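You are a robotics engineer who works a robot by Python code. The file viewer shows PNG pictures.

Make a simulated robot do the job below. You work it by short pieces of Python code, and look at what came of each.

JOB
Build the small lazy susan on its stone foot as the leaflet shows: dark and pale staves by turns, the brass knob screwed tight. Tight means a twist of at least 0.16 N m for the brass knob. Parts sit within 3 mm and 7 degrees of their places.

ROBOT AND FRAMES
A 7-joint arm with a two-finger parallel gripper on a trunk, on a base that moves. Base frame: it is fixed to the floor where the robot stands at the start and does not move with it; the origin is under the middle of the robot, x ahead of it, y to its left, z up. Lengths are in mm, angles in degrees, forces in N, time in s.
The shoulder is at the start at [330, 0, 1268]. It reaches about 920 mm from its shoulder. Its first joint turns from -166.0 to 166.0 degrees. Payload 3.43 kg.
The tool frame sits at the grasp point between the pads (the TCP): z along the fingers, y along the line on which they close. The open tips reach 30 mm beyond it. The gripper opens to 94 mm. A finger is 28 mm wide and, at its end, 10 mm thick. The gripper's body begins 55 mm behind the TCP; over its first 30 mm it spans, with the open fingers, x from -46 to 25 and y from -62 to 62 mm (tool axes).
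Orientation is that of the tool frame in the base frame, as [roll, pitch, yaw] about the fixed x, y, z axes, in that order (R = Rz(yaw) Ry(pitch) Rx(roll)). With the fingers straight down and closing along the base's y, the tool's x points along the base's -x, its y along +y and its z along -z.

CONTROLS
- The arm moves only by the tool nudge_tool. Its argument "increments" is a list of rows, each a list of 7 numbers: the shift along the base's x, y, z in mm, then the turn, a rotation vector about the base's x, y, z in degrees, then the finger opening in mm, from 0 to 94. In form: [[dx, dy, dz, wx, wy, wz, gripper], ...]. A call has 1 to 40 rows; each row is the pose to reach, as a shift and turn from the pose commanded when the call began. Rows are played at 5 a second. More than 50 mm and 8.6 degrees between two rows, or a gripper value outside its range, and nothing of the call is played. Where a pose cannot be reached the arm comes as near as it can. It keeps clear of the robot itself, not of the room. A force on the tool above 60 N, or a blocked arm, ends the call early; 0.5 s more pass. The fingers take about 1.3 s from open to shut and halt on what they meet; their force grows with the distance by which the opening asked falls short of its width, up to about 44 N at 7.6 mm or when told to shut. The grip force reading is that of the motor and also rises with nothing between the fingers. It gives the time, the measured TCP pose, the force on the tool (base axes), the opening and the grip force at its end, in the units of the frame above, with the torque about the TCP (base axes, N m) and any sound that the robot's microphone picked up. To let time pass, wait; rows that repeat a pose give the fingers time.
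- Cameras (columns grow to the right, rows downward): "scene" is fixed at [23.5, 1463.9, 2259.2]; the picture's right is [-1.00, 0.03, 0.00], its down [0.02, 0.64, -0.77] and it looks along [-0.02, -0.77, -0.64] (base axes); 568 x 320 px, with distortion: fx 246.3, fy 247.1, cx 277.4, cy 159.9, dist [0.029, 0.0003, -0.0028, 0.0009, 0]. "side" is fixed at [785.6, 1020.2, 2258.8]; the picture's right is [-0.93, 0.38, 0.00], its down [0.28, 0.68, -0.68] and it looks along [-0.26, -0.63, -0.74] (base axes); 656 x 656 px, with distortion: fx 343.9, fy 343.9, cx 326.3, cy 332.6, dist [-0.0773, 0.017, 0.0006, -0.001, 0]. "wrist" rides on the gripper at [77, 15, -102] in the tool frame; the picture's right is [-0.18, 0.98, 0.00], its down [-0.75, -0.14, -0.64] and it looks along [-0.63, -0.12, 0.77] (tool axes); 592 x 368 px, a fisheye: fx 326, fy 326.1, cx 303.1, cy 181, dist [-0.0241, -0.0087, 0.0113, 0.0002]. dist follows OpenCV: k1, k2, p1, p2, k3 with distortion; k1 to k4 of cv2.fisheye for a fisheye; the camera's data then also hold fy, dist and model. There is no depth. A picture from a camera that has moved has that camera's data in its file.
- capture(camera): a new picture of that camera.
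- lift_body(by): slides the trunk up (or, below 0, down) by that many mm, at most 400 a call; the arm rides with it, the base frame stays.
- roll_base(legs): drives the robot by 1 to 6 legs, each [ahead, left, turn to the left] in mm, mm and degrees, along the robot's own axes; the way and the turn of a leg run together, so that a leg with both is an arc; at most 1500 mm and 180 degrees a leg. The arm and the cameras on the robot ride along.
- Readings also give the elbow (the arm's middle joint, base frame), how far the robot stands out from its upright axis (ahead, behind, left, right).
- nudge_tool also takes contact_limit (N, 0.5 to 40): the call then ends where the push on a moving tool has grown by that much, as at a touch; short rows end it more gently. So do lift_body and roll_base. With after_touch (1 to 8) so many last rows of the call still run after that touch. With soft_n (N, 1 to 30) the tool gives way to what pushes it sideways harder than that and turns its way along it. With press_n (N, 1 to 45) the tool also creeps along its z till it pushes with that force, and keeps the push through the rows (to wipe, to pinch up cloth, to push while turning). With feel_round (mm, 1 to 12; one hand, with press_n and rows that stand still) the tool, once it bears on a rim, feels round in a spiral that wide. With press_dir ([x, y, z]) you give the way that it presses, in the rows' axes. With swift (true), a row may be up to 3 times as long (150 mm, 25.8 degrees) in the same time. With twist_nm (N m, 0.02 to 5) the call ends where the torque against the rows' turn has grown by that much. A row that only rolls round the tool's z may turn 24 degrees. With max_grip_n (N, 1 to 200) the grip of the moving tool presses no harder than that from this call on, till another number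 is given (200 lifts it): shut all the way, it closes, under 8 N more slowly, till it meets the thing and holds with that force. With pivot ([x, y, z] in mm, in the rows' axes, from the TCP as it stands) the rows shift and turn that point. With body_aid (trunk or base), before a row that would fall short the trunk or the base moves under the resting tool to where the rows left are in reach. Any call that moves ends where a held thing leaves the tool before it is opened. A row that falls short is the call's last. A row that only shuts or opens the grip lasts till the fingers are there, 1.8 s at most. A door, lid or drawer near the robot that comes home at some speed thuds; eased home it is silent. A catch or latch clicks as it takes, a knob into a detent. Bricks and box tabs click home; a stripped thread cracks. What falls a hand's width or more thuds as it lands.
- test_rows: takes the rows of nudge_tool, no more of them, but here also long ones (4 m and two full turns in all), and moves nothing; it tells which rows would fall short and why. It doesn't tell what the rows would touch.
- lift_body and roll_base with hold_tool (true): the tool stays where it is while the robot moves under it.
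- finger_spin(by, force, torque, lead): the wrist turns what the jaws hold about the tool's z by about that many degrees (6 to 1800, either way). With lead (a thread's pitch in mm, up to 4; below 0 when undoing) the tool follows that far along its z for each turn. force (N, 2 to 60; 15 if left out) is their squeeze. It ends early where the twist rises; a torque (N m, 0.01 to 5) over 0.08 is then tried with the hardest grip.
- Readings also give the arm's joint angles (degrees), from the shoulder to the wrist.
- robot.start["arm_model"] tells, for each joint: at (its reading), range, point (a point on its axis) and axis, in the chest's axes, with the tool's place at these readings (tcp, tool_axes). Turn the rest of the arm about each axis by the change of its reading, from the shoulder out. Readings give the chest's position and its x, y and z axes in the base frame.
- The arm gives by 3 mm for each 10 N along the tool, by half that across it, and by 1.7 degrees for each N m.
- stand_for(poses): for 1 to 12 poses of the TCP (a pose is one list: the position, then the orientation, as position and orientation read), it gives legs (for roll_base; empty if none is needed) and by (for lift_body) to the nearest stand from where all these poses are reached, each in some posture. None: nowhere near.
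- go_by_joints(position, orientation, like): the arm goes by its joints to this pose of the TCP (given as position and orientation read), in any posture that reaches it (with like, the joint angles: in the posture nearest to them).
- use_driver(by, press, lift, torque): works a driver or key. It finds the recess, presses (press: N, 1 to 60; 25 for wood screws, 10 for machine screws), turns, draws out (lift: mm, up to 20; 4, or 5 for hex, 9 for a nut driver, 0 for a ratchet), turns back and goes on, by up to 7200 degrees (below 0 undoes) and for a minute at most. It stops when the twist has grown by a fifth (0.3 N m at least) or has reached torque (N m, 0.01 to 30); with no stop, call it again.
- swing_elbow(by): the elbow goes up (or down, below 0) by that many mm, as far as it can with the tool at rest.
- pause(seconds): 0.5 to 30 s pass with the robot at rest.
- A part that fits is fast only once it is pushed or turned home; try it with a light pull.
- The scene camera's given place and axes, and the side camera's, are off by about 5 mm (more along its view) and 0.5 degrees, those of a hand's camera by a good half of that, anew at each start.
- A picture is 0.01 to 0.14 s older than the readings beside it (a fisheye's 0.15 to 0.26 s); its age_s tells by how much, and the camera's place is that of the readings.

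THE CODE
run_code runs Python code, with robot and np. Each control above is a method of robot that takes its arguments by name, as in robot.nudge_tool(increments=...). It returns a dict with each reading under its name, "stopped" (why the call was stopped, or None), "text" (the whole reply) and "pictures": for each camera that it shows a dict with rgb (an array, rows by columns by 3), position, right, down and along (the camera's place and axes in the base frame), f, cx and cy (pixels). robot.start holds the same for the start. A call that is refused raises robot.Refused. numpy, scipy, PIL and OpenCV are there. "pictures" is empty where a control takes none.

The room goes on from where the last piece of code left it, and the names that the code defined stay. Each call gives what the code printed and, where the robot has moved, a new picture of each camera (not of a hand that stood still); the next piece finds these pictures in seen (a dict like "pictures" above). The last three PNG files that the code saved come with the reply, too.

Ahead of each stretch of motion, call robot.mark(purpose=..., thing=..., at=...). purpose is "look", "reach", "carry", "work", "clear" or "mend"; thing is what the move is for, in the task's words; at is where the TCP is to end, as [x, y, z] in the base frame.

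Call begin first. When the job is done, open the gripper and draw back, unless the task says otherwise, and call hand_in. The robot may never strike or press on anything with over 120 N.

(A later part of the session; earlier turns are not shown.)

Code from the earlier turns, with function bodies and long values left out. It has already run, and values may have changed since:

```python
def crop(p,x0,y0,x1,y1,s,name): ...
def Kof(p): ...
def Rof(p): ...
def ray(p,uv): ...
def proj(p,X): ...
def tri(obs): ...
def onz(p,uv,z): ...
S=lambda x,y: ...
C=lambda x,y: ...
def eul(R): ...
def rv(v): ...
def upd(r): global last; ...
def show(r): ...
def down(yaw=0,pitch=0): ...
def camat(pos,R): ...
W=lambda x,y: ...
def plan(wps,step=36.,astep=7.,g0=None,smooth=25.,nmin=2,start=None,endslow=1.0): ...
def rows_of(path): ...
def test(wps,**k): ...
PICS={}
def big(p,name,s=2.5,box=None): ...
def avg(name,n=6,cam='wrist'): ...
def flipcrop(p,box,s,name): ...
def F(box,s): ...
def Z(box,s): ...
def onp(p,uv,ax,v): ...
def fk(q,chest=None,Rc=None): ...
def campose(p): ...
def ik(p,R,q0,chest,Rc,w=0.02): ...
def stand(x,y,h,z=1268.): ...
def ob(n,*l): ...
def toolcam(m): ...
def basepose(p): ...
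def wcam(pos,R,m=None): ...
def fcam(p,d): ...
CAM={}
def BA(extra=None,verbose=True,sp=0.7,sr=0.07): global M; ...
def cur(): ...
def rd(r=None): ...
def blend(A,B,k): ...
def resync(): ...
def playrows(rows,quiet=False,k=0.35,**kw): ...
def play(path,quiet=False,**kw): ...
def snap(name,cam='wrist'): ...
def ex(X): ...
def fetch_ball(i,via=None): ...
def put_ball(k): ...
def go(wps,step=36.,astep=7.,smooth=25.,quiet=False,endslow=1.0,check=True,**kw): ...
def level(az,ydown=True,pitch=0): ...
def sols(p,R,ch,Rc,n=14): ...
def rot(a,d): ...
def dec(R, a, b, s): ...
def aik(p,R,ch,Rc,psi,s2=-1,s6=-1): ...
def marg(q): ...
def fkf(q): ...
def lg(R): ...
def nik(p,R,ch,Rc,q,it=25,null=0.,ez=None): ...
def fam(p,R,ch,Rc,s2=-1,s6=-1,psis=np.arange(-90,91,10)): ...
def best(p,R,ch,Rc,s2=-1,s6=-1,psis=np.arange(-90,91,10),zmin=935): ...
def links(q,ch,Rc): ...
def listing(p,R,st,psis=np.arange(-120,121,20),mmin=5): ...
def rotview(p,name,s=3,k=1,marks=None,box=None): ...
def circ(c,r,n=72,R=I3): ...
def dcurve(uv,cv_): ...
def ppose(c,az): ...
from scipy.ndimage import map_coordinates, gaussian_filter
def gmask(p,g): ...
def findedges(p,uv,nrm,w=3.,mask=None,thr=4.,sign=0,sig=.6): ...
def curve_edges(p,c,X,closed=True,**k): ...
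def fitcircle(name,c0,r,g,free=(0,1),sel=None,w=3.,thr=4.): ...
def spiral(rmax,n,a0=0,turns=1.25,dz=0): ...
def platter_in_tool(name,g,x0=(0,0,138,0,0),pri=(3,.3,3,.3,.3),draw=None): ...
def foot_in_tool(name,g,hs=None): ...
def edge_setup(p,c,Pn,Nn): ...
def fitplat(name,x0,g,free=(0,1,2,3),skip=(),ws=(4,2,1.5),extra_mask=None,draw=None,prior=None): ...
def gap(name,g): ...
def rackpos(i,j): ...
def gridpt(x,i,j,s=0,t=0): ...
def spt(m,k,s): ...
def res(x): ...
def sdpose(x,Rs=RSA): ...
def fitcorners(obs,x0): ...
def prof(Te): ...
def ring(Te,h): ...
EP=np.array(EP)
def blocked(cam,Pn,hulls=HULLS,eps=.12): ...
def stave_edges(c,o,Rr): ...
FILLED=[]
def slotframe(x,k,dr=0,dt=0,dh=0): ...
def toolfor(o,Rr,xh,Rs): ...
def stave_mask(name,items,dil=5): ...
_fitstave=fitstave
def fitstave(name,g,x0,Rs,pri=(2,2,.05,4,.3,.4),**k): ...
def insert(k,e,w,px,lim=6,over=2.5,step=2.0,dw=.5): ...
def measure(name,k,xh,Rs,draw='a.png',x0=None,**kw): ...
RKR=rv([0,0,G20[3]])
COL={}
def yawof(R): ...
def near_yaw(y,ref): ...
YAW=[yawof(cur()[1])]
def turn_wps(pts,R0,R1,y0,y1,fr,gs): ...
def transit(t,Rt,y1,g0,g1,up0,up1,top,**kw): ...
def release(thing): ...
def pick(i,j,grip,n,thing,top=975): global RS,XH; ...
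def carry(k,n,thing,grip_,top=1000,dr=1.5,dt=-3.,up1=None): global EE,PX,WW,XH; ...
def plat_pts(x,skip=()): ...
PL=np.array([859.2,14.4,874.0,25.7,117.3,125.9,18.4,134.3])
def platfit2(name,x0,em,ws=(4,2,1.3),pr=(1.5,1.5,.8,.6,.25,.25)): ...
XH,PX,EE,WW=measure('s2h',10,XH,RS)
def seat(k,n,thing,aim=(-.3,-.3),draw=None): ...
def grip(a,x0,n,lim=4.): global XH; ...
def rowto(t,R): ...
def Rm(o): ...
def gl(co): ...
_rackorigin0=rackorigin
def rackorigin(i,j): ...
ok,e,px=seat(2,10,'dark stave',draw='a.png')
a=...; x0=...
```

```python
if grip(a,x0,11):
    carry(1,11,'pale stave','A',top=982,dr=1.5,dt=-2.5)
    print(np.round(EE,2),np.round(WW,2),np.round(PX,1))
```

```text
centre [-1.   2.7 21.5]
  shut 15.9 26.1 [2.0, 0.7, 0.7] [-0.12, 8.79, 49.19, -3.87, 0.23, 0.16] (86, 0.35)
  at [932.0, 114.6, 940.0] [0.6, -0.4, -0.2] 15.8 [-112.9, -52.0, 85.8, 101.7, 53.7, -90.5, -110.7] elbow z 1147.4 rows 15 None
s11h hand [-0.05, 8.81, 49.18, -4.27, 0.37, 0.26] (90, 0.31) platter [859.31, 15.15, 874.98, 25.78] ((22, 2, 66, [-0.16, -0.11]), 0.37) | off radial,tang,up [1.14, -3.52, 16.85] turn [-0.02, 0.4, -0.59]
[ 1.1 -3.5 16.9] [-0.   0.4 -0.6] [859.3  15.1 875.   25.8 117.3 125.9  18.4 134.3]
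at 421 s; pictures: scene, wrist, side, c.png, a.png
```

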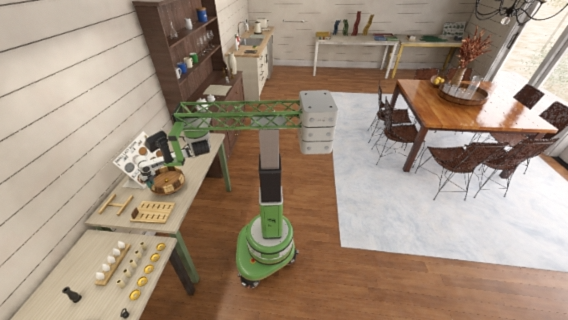

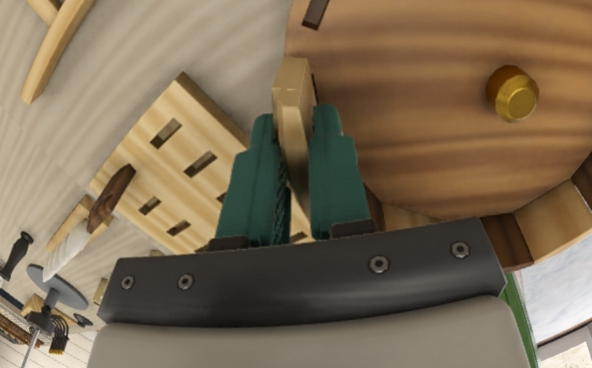

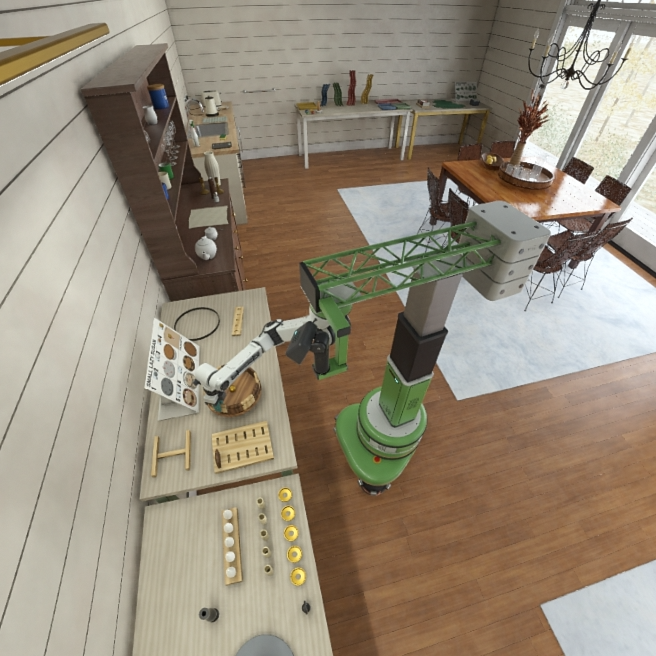

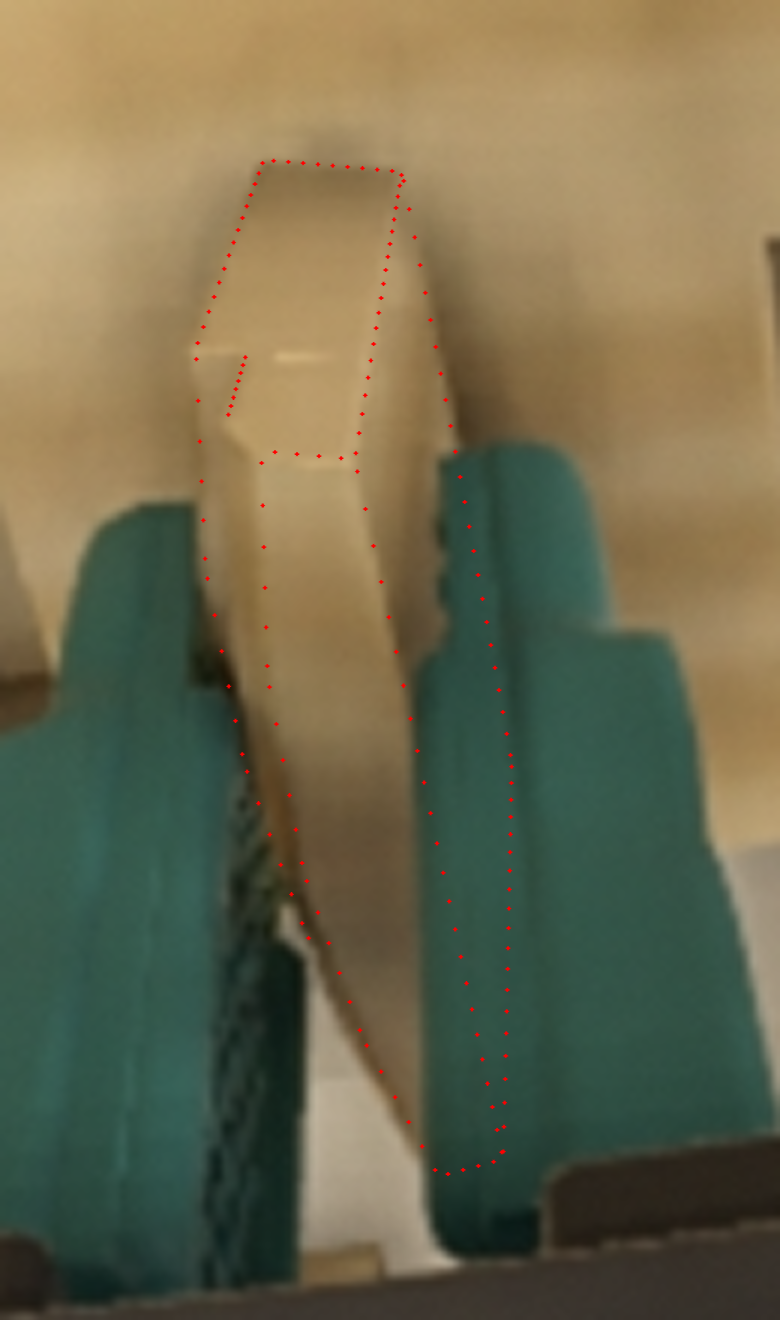

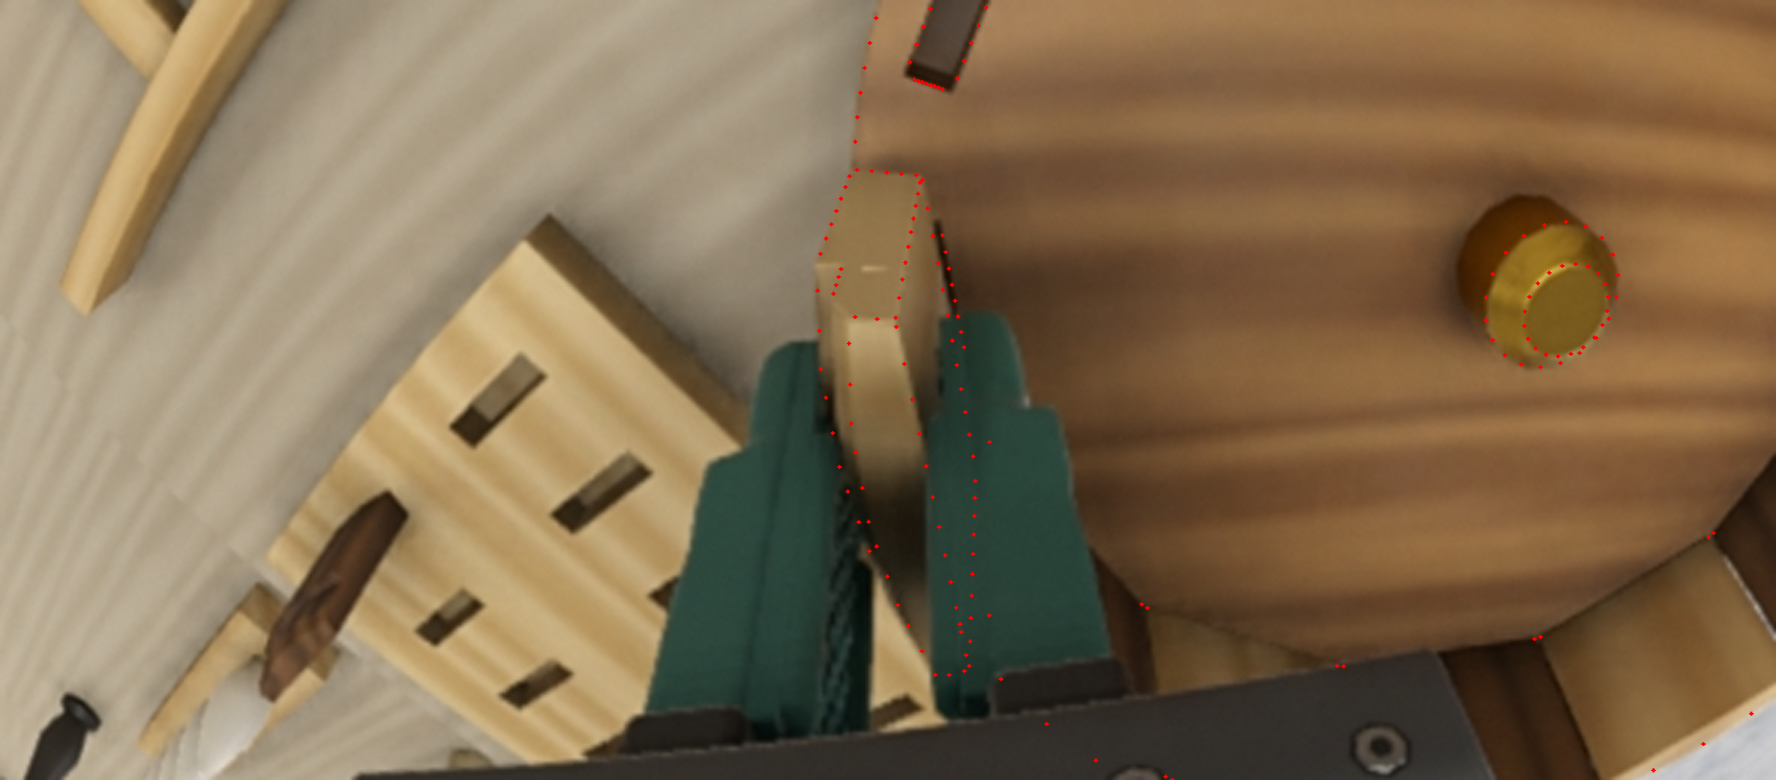

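```python
ok,e,px=seat(1,11,'pale stave',draw='a.png'); print(ok,np.round(e,2))
```

```text
seat [926.7, 115.5, 923.5] [0.3, 0.8, 3.8] [0.0, -0.07, -0.06]  went 17.9
s11i hand [0.07, 8.92, 49.17, -4.46, 0.46, 0.63] (95, 0.39) platter [859.91, 14.13, 874.63, 25.92] ((15, 6, 72, [0.13, -0.3]), 0.37) | off radial,tang,up [-0.28, 0.17, -1.04] turn [-0.18, 0.53, -0.97]
True [-0.3  0.2 -1. ]
at 424 s; pictures: scene, wrist, side, a.png
```

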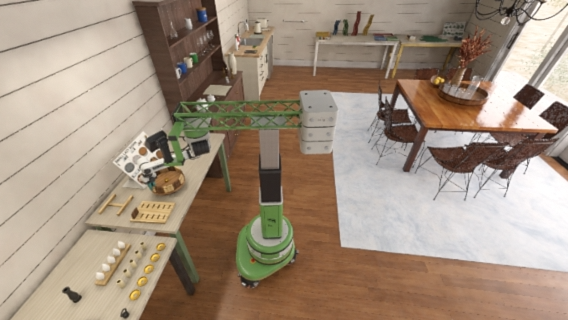

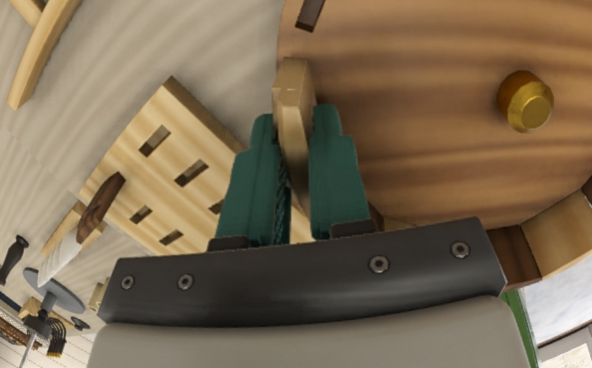

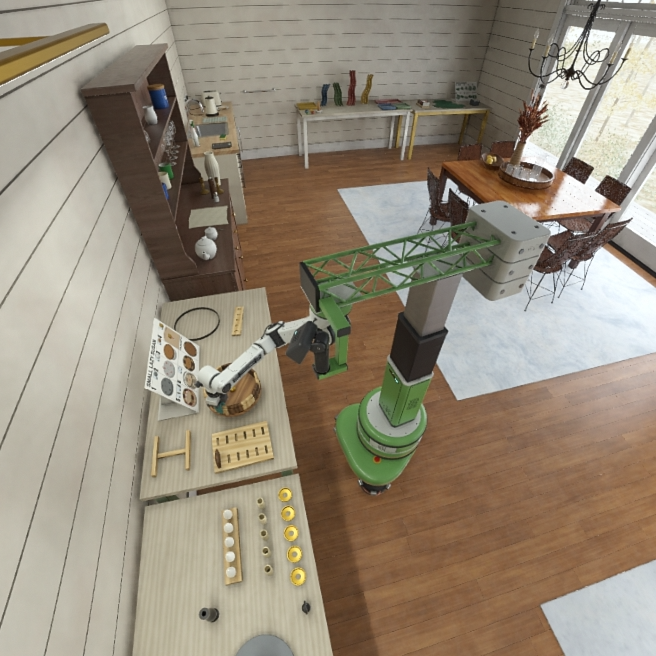

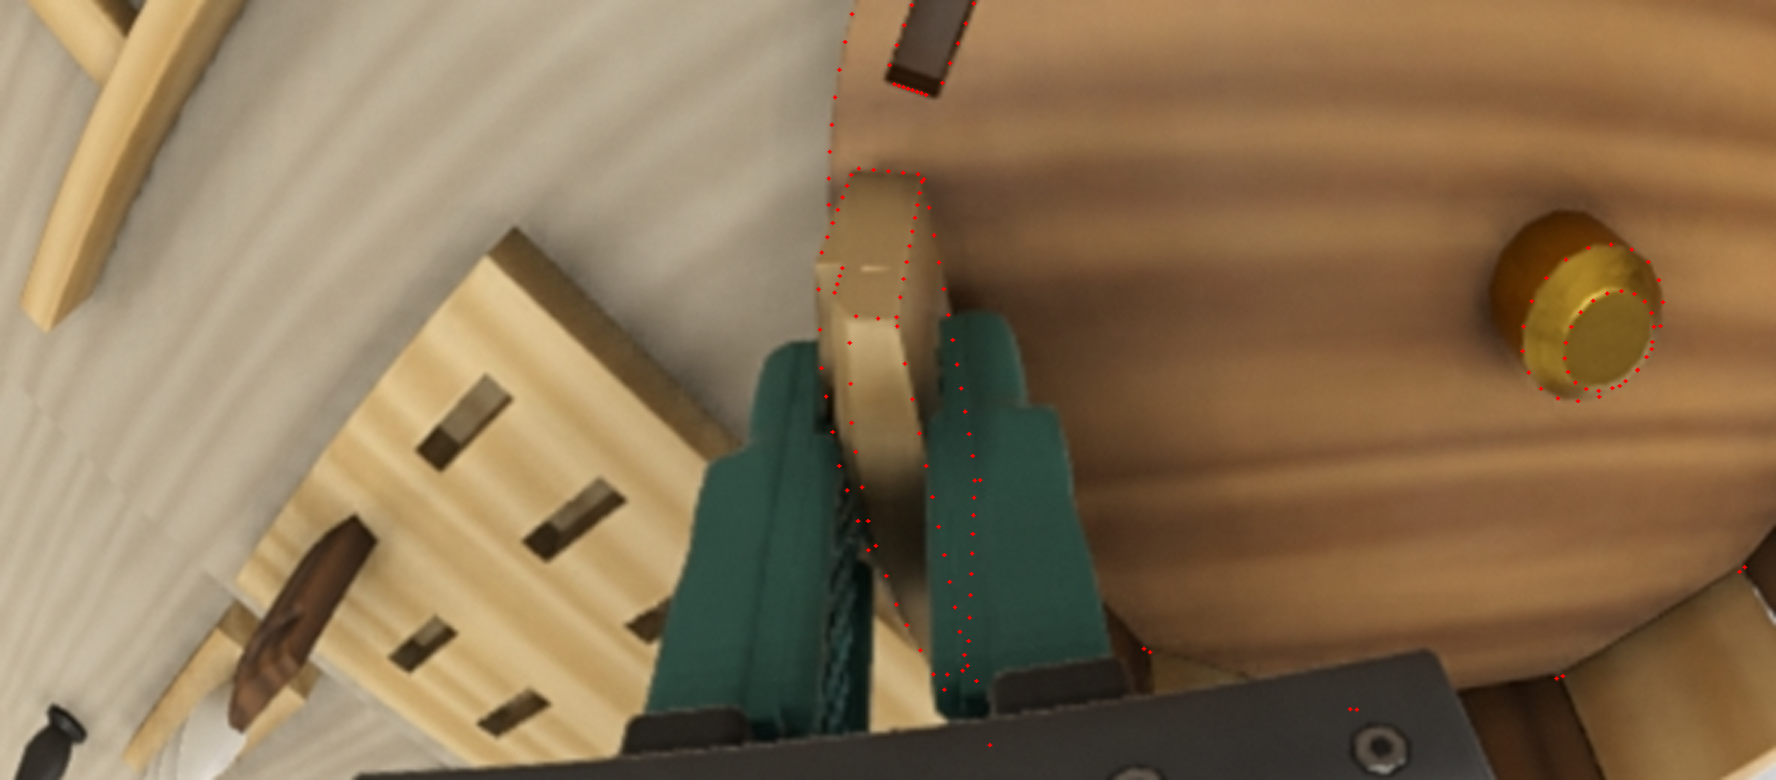

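```python
def loc_stave(name,o0,Rr0,g=15,box=None,out='a.png'):
    p=PICS[name]; c=CAM[name]; mk=gmask(p,g)
    im=gaussian_filter(np.log(p['rgb'].astype(float)+15),(.7,.7,0)); gy,gx=np.gradient(im,axis=(0,1))
    vis,_,n=stave_edges(c,o0,Rr0); X=o0+EP[vis]@Rr0.T; bs=[]
    for du in np.arange(-9,9.1,.5):
        for dv in np.arange(-6,6.1,1.):
            uv=proj(c,X+Rr0@[du,dv,0]); i=np.clip(uv[:,1].round().astype(int),0,367); j=np.clip(uv[:,0].round().astype(int),0,591)
            gm=np.linalg.norm(gx[i,j]*n[:,:1]+gy[i,j]*n[:,1:],axis=1); bs.append(((np.sqrt(np.minimum(gm,.4))*~mk[i,j]).sum(),du,dv))
    _,du,dv=max(bs); 
    rotview(p,out,6,0,stave_edges(c,o0+Rr0@[du,dv,0],Rr0)[1],box); return du,dv
print(loc_stave('s11b',rackorigin(5,1),RKR,box=(80,70,230,260),out='a.png'))
print(loc_stave('s11i',rackorigin(5,1),RKR,box=(40,140,190,280),out='b.png'))
print(loc_stave('s11h',rackorigin(5,1),RKR,box=(40,140,190,280),out='c.png'))
```

```text
(np.float64(-2.0), np.float64(2.0))
(np.float64(-3.5), np.float64(1.0))
(np.float64(-4.0), np.float64(5.0))
at 424 s; pictures: a.png, b.png, c.png
```

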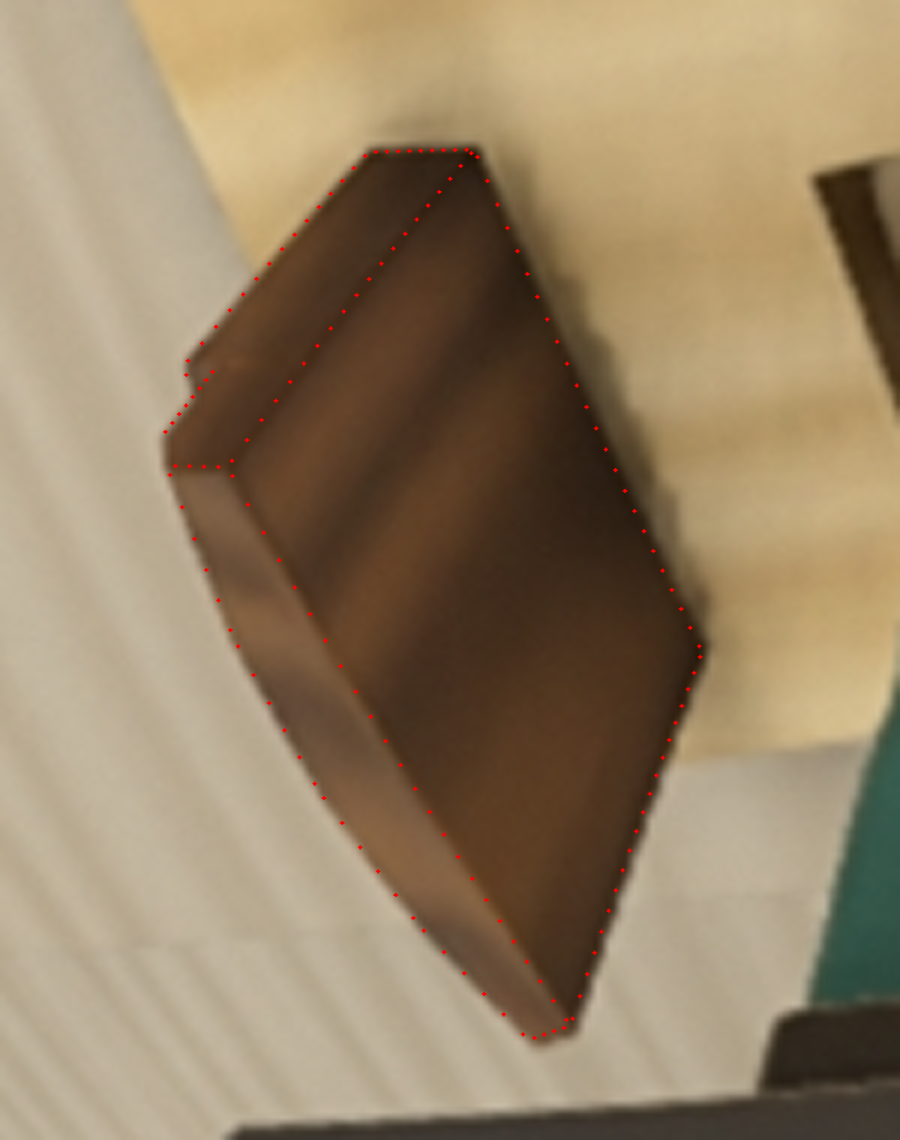

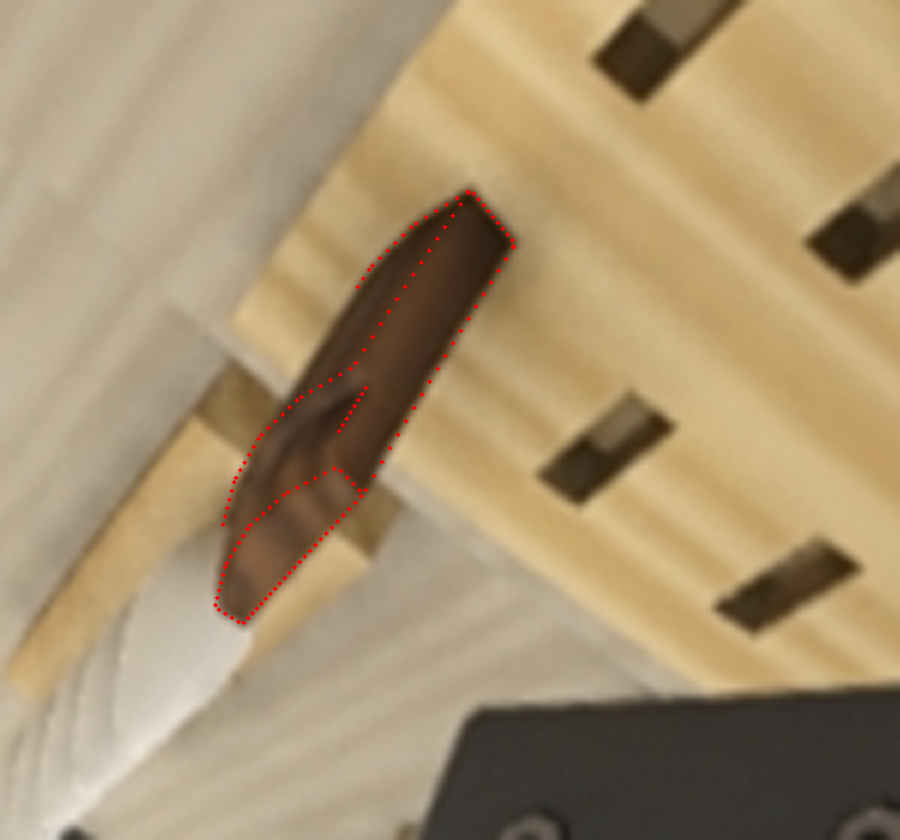

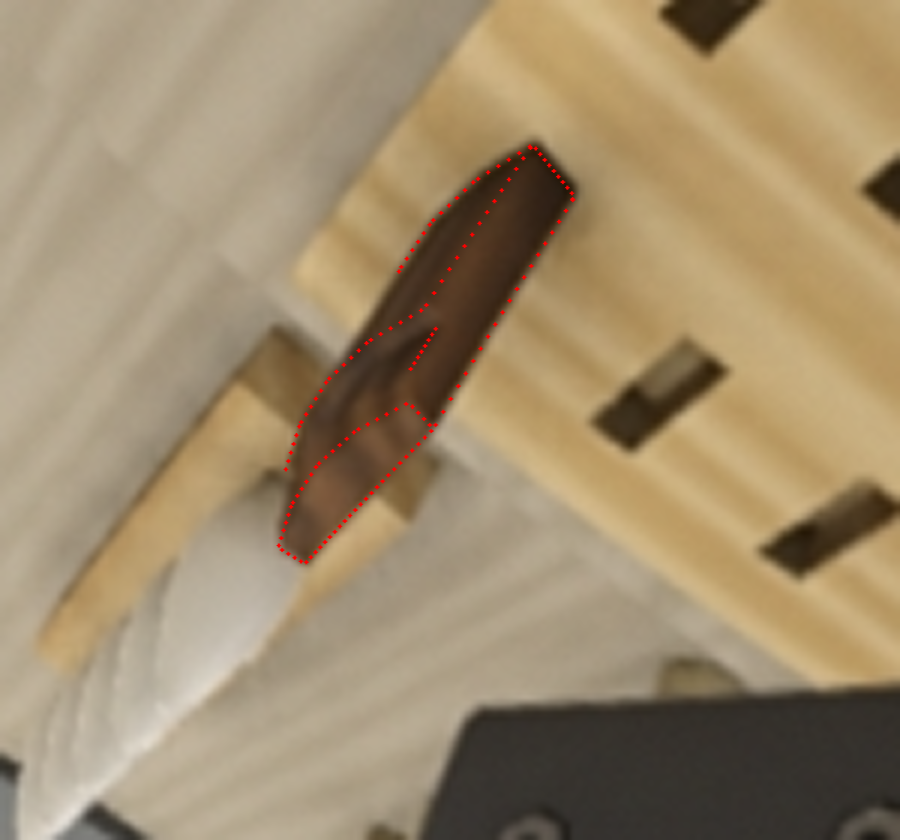

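```python
def rackorigin(i,j): return _rackorigin0(i,j)+RKR@np.array([-2.4-3.0,2.,0])
release('pale stave'); FILLED.append(1); COL[1]='pale'; PL[3]=25.6; PL[:2]=[859.3,14.8]
a,x0=pick(5,1,'A',12,'dark stave',top=972); print(a)
```

```text
at [995.2, 319.4, 884.3] [0.0, -0.6, -0.1] 24.5 [-150.6, -43.7, 101.6, 79.7, 42.8, -90.2, -37.9] elbow z 1114.1 rows 15 None
  open [-1.96, 7.62, 49.4, 1.4, 0.13, 0.79] (85, 0.29)
(array([-2. ,  7.6, 49.4,  1.4,  0.1,  0.8]), 85, 0.29)
at 429 s; pictures: scene, wrist, side, b.png
```

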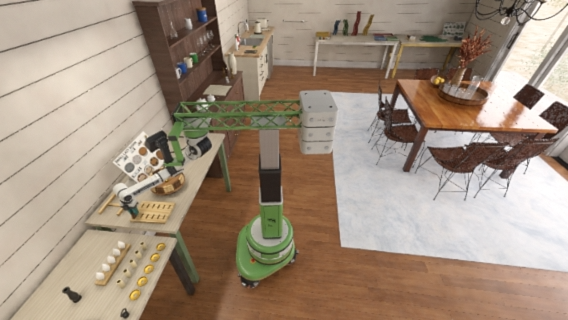

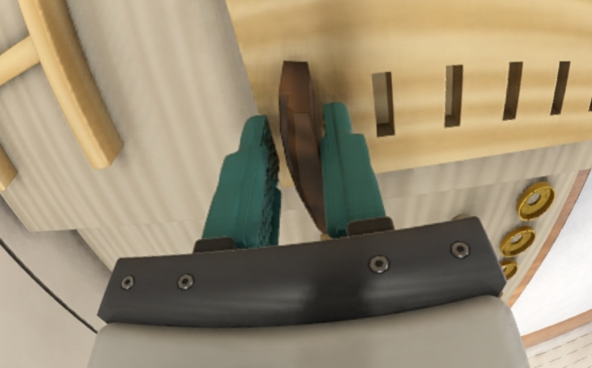

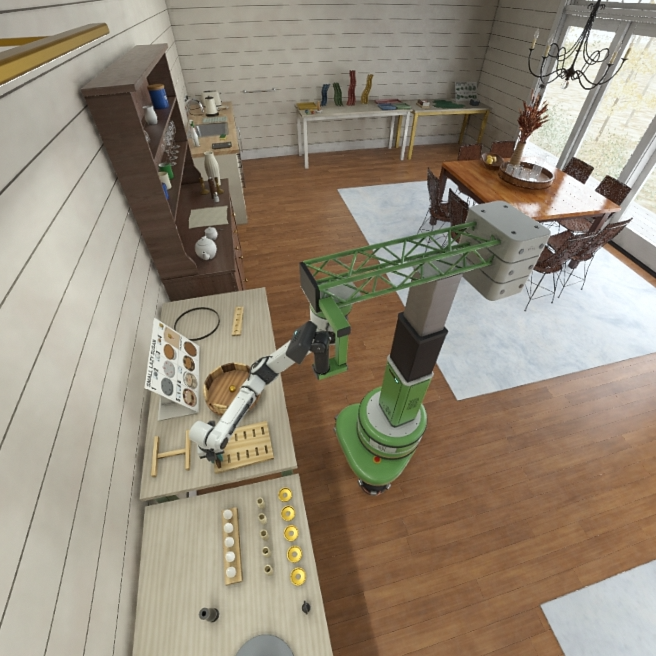

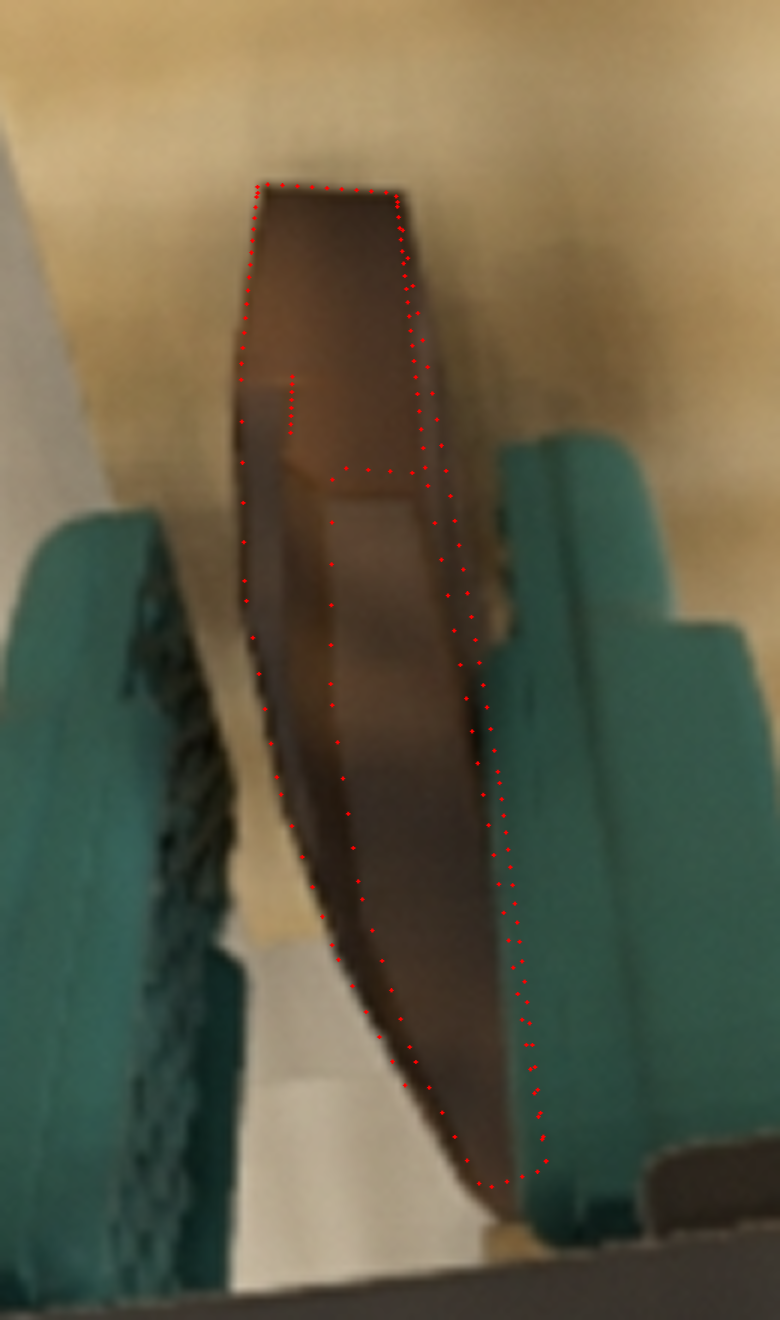

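```python
for z in (49.4,48,47,46):
    xx=x0.copy(); xx[2]=z; xx[0]=-1
    print(z,[np.round(v,2) for v in _fitstave('s12a',24,xx,RS,pri=np.array([2,2,1.5,4,.5,.4]))])
xx=x0.copy(); xx[2]=47; xx[0]=-1
a2=_fitstave('s12a',24,xx,RS,pri=np.array([2,2,1.5,4,.5,.4]),draw='b.png')
for n_ in (3,5,7,9,10,11):
    print(n_,np.round(_fitstave(f's{n_}a',24,x0+[0,1,0,0,0,0],RS,pri=np.array([2,2,1.5,4,.5,.4]))[0],2).tolist(), basepose(PICS[f's{n_}a'])[0][2])
```

```text
49.4 [array([-0.1,  9.2, 43.8,  0.5,  0.4, -0.4]), np.int64(98), np.float64(0.33)]
48 [array([-0.2,  9.1, 44.2,  0.5,  0.5, -0.3]), np.int64(96), np.float64(0.37)]
47 [array([ 0. ,  9.3, 43.6,  0.5,  0.4, -0.5]), np.int64(96), np.float64(0.32)]
46 [array([ 0.1,  9.3, 43.6,  0.4,  0.9, -0.5]), np.int64(104), np.float64(0.28)]
3 [1.73, 6.83, 47.96, -0.26, 0.66, 0.53] 888.7036707913247
5 [0.47, 6.19, 47.3, 0.11, 0.21, 0.68] 887.4596009064765
7 [0.79, 8.34, 46.65, -0.06, 0.47, 0.24] 887.9992626959602
9 [1.48, 10.92, 44.52, -1.08, 0.33, -0.36] 888.1456075519193
10 [0.48, 7.98, 48.59, 0.1, 0.29, 0.54] 888.3471568981739
11 [0.15, 10.32, 47.04, -0.57, 0.42, 0.1] 887.9097973835733
at 429 s; pictures: b.png
```

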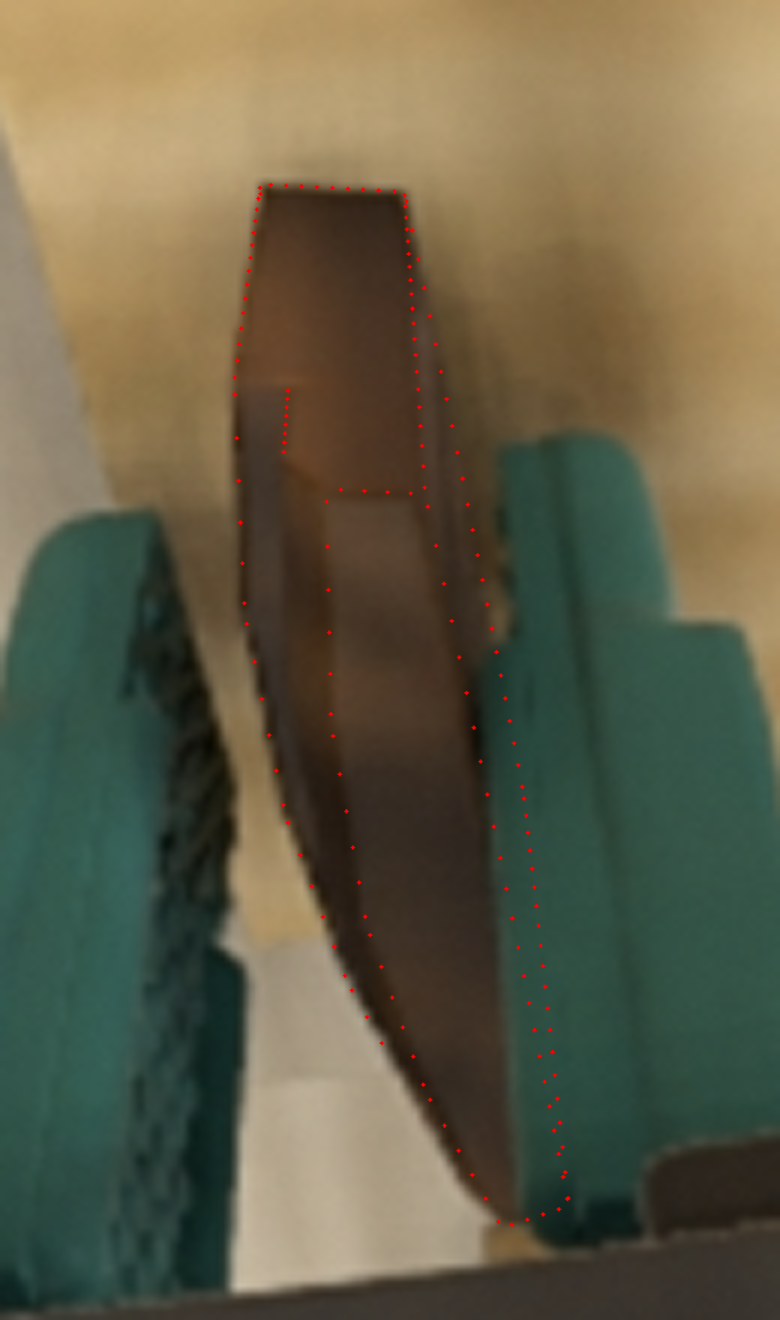

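```python
Tp,TR=basepose(PICS['s12a']); d=TR@np.array([-.6,1.9,-3.2])
r=playrows([[*d,0,0,0,20.5],[*d,0,0,0,0]],quiet=True,max_grip_n=25)
snap('s12b'); xx=np.array([0,8.9,49.2,-4,0,0.]); b=fitstave('s12b',15,xx,RS,draw='c.png'); print(r['grip_width'],r['wrist_force'],r['position'],np.round(b[0],2).tolist(),b[1:])
print('free z',np.round(_fitstave('s12b',15,b[0],RS,pri=np.array([2,2,1.5,4,.5,.4]))[0],2).tolist())
for n_ in (5,7,10,11): print(n_,np.round(_fitstave(f's{n_}b',15,xx,RS,pri=np.array([2,2,1.5,4,.5,.4]))[0],2).tolist())
XH=b[0]; XH12=b[0].copy()
if 12<r['grip_width']<17 and b[2]<.45:
    t,Rt=toolfor(*slotframe(PL,0,dr=11,dt=.8,dh=19.5),XH,RS)
    robot.mark(purpose='carry',thing='dark stave',at=toolfor(*slotframe(PL,0),XH,RS)[0].tolist())
    p0,R0=cur(); y0=near_yaw(yawof(R0),YAW[0]); y1=near_yaw(yawof(Rt),115.6)
    er=rv([0,0,PL[3]])[:,0]
    q1=t+er*22+[0,0,22]
    pts=[p0+[0,0,50],p0+(q1-p0)*[.3,.3,0]+[0,0,80],p0+(q1-p0)*[.75,.75,0]+[0,0,85],q1,t]
    wp=turn_wps(pts,R0,Rt,y0,y1,[0,.35,.85,1,1],[0]*5)
    path=plan(wp,step=36,astep=7.3,smooth=14,endslow=1.8)
    print(len(path),robot.test_rows(increments=rows_of(path))['text'])
    for p_,R_,_ in path[-7:]:
        oh,Rh=sdpose(XH,RS); o_,Rr_=slotframe(PL,0); print(np.round(Rr_.T@(p_+R_@oh-o_),1))
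```

```text
15.6 [0.1, 0.2, 2.0] [991.0, 320.1, 889.7] [0.47, 8.94, 49.2, -3.8, 0.52, 0.23] (82, 0.22)
free z [1.95, 9.16, 44.94, -3.47, 0.26, -0.02]
5 [0.96, 9.22, 45.7, -3.79, 0.21, -0.21]
7 [1.24, 9.06, 45.71, -3.61, 0.18, -0.12]
10 [0.81, 9.44, 46.31, -4.04, 0.32, -0.32]
11 [1.01, 9.2, 45.94, -3.78, 0.36, -0.3]
13 every row is in reach
[70.8 88.3 48.1]
[57.7 57.5 49.2]
[44.3 26.7 45.4]
[33.3  4.5 40.7]
[21.4  0.8 29.9]
[13.6  0.8 22.1]
[11.   0.8 19.5]
at 430 s; pictures: scene, wrist, side, c.png
```

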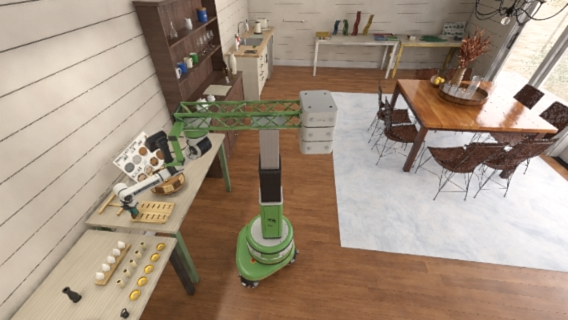

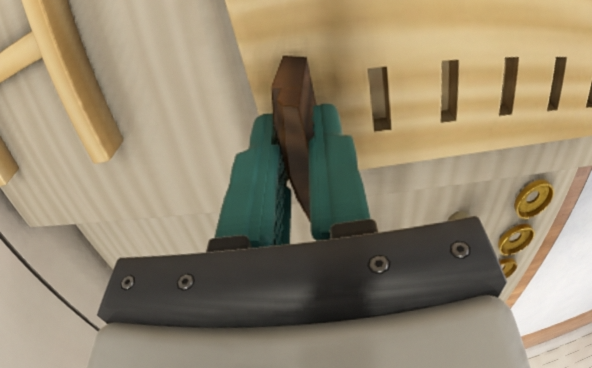

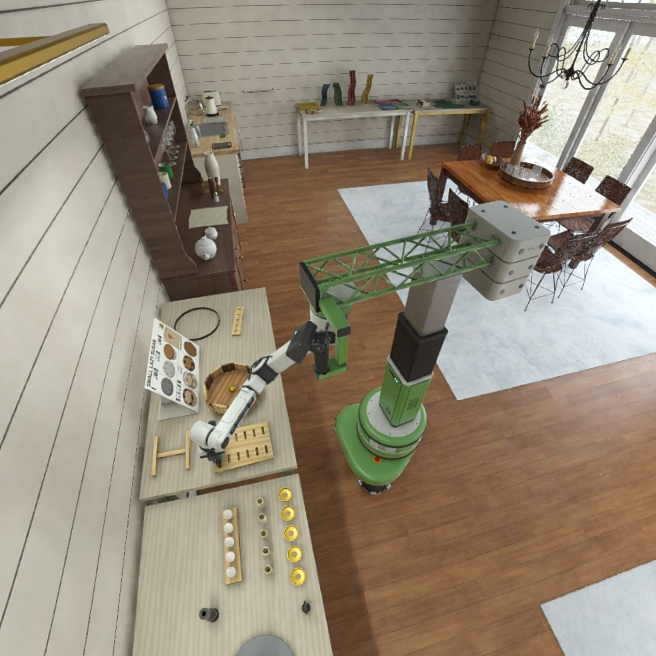

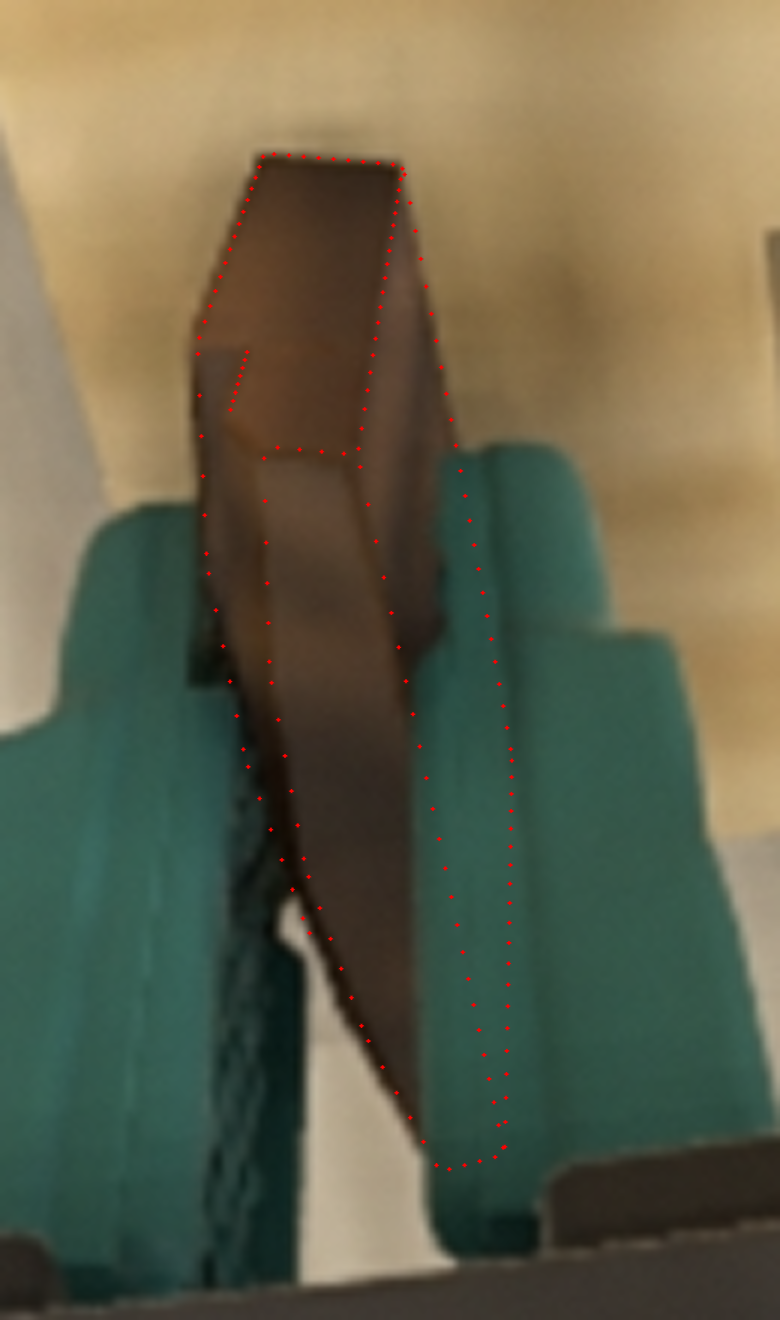

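```python
r=play(path+[path[-1]]*2,quiet=True); YAW[0]=y1; print(r['position'],r['wrist_force'],r['stopped'],r['joint angles'])
snap('s12h'); xh_,PX,EE,WW=measure('s12h',0,XH,RS)
Tp,TR=basepose(PICS['s12h']); oh,Rh=sdpose(XH12,RS); o_,Rr_=slotframe(PX,0); print('with rack-time in-hand pose',np.round(Rr_.T@(Tp+TR@oh-o_),2))
o11,R11=slotframe(PX,11); print('neighbour',loc_stave('s12h',o11,R11,box=(230,0,400,130),out='b.png'))
```

```text
[978.5, 74.6, 943.4] [-0.3, -0.4, -0.9] None [-119.5, -50.8, 96.0, 89.5, 51.0, -90.4, -90.3]
s12h hand [0.37, 9.19, 49.19, -4.56, 0.7, 0.83] (71, 0.26) platter [859.15, 13.94, 874.58, 25.76] ((13, 5, 65, [-0.16, -0.05]), 0.49) | off radial,tang,up [11.91, 1.9, 19.32] turn [-0.32, 0.62, -0.91]
with rack-time in-hand pose [12.2  1.8 19.3]
neighbour (np.float64(-0.5), np.float64(0.0))
at 433 s; pictures: scene, wrist, side, a.png, b.png
```

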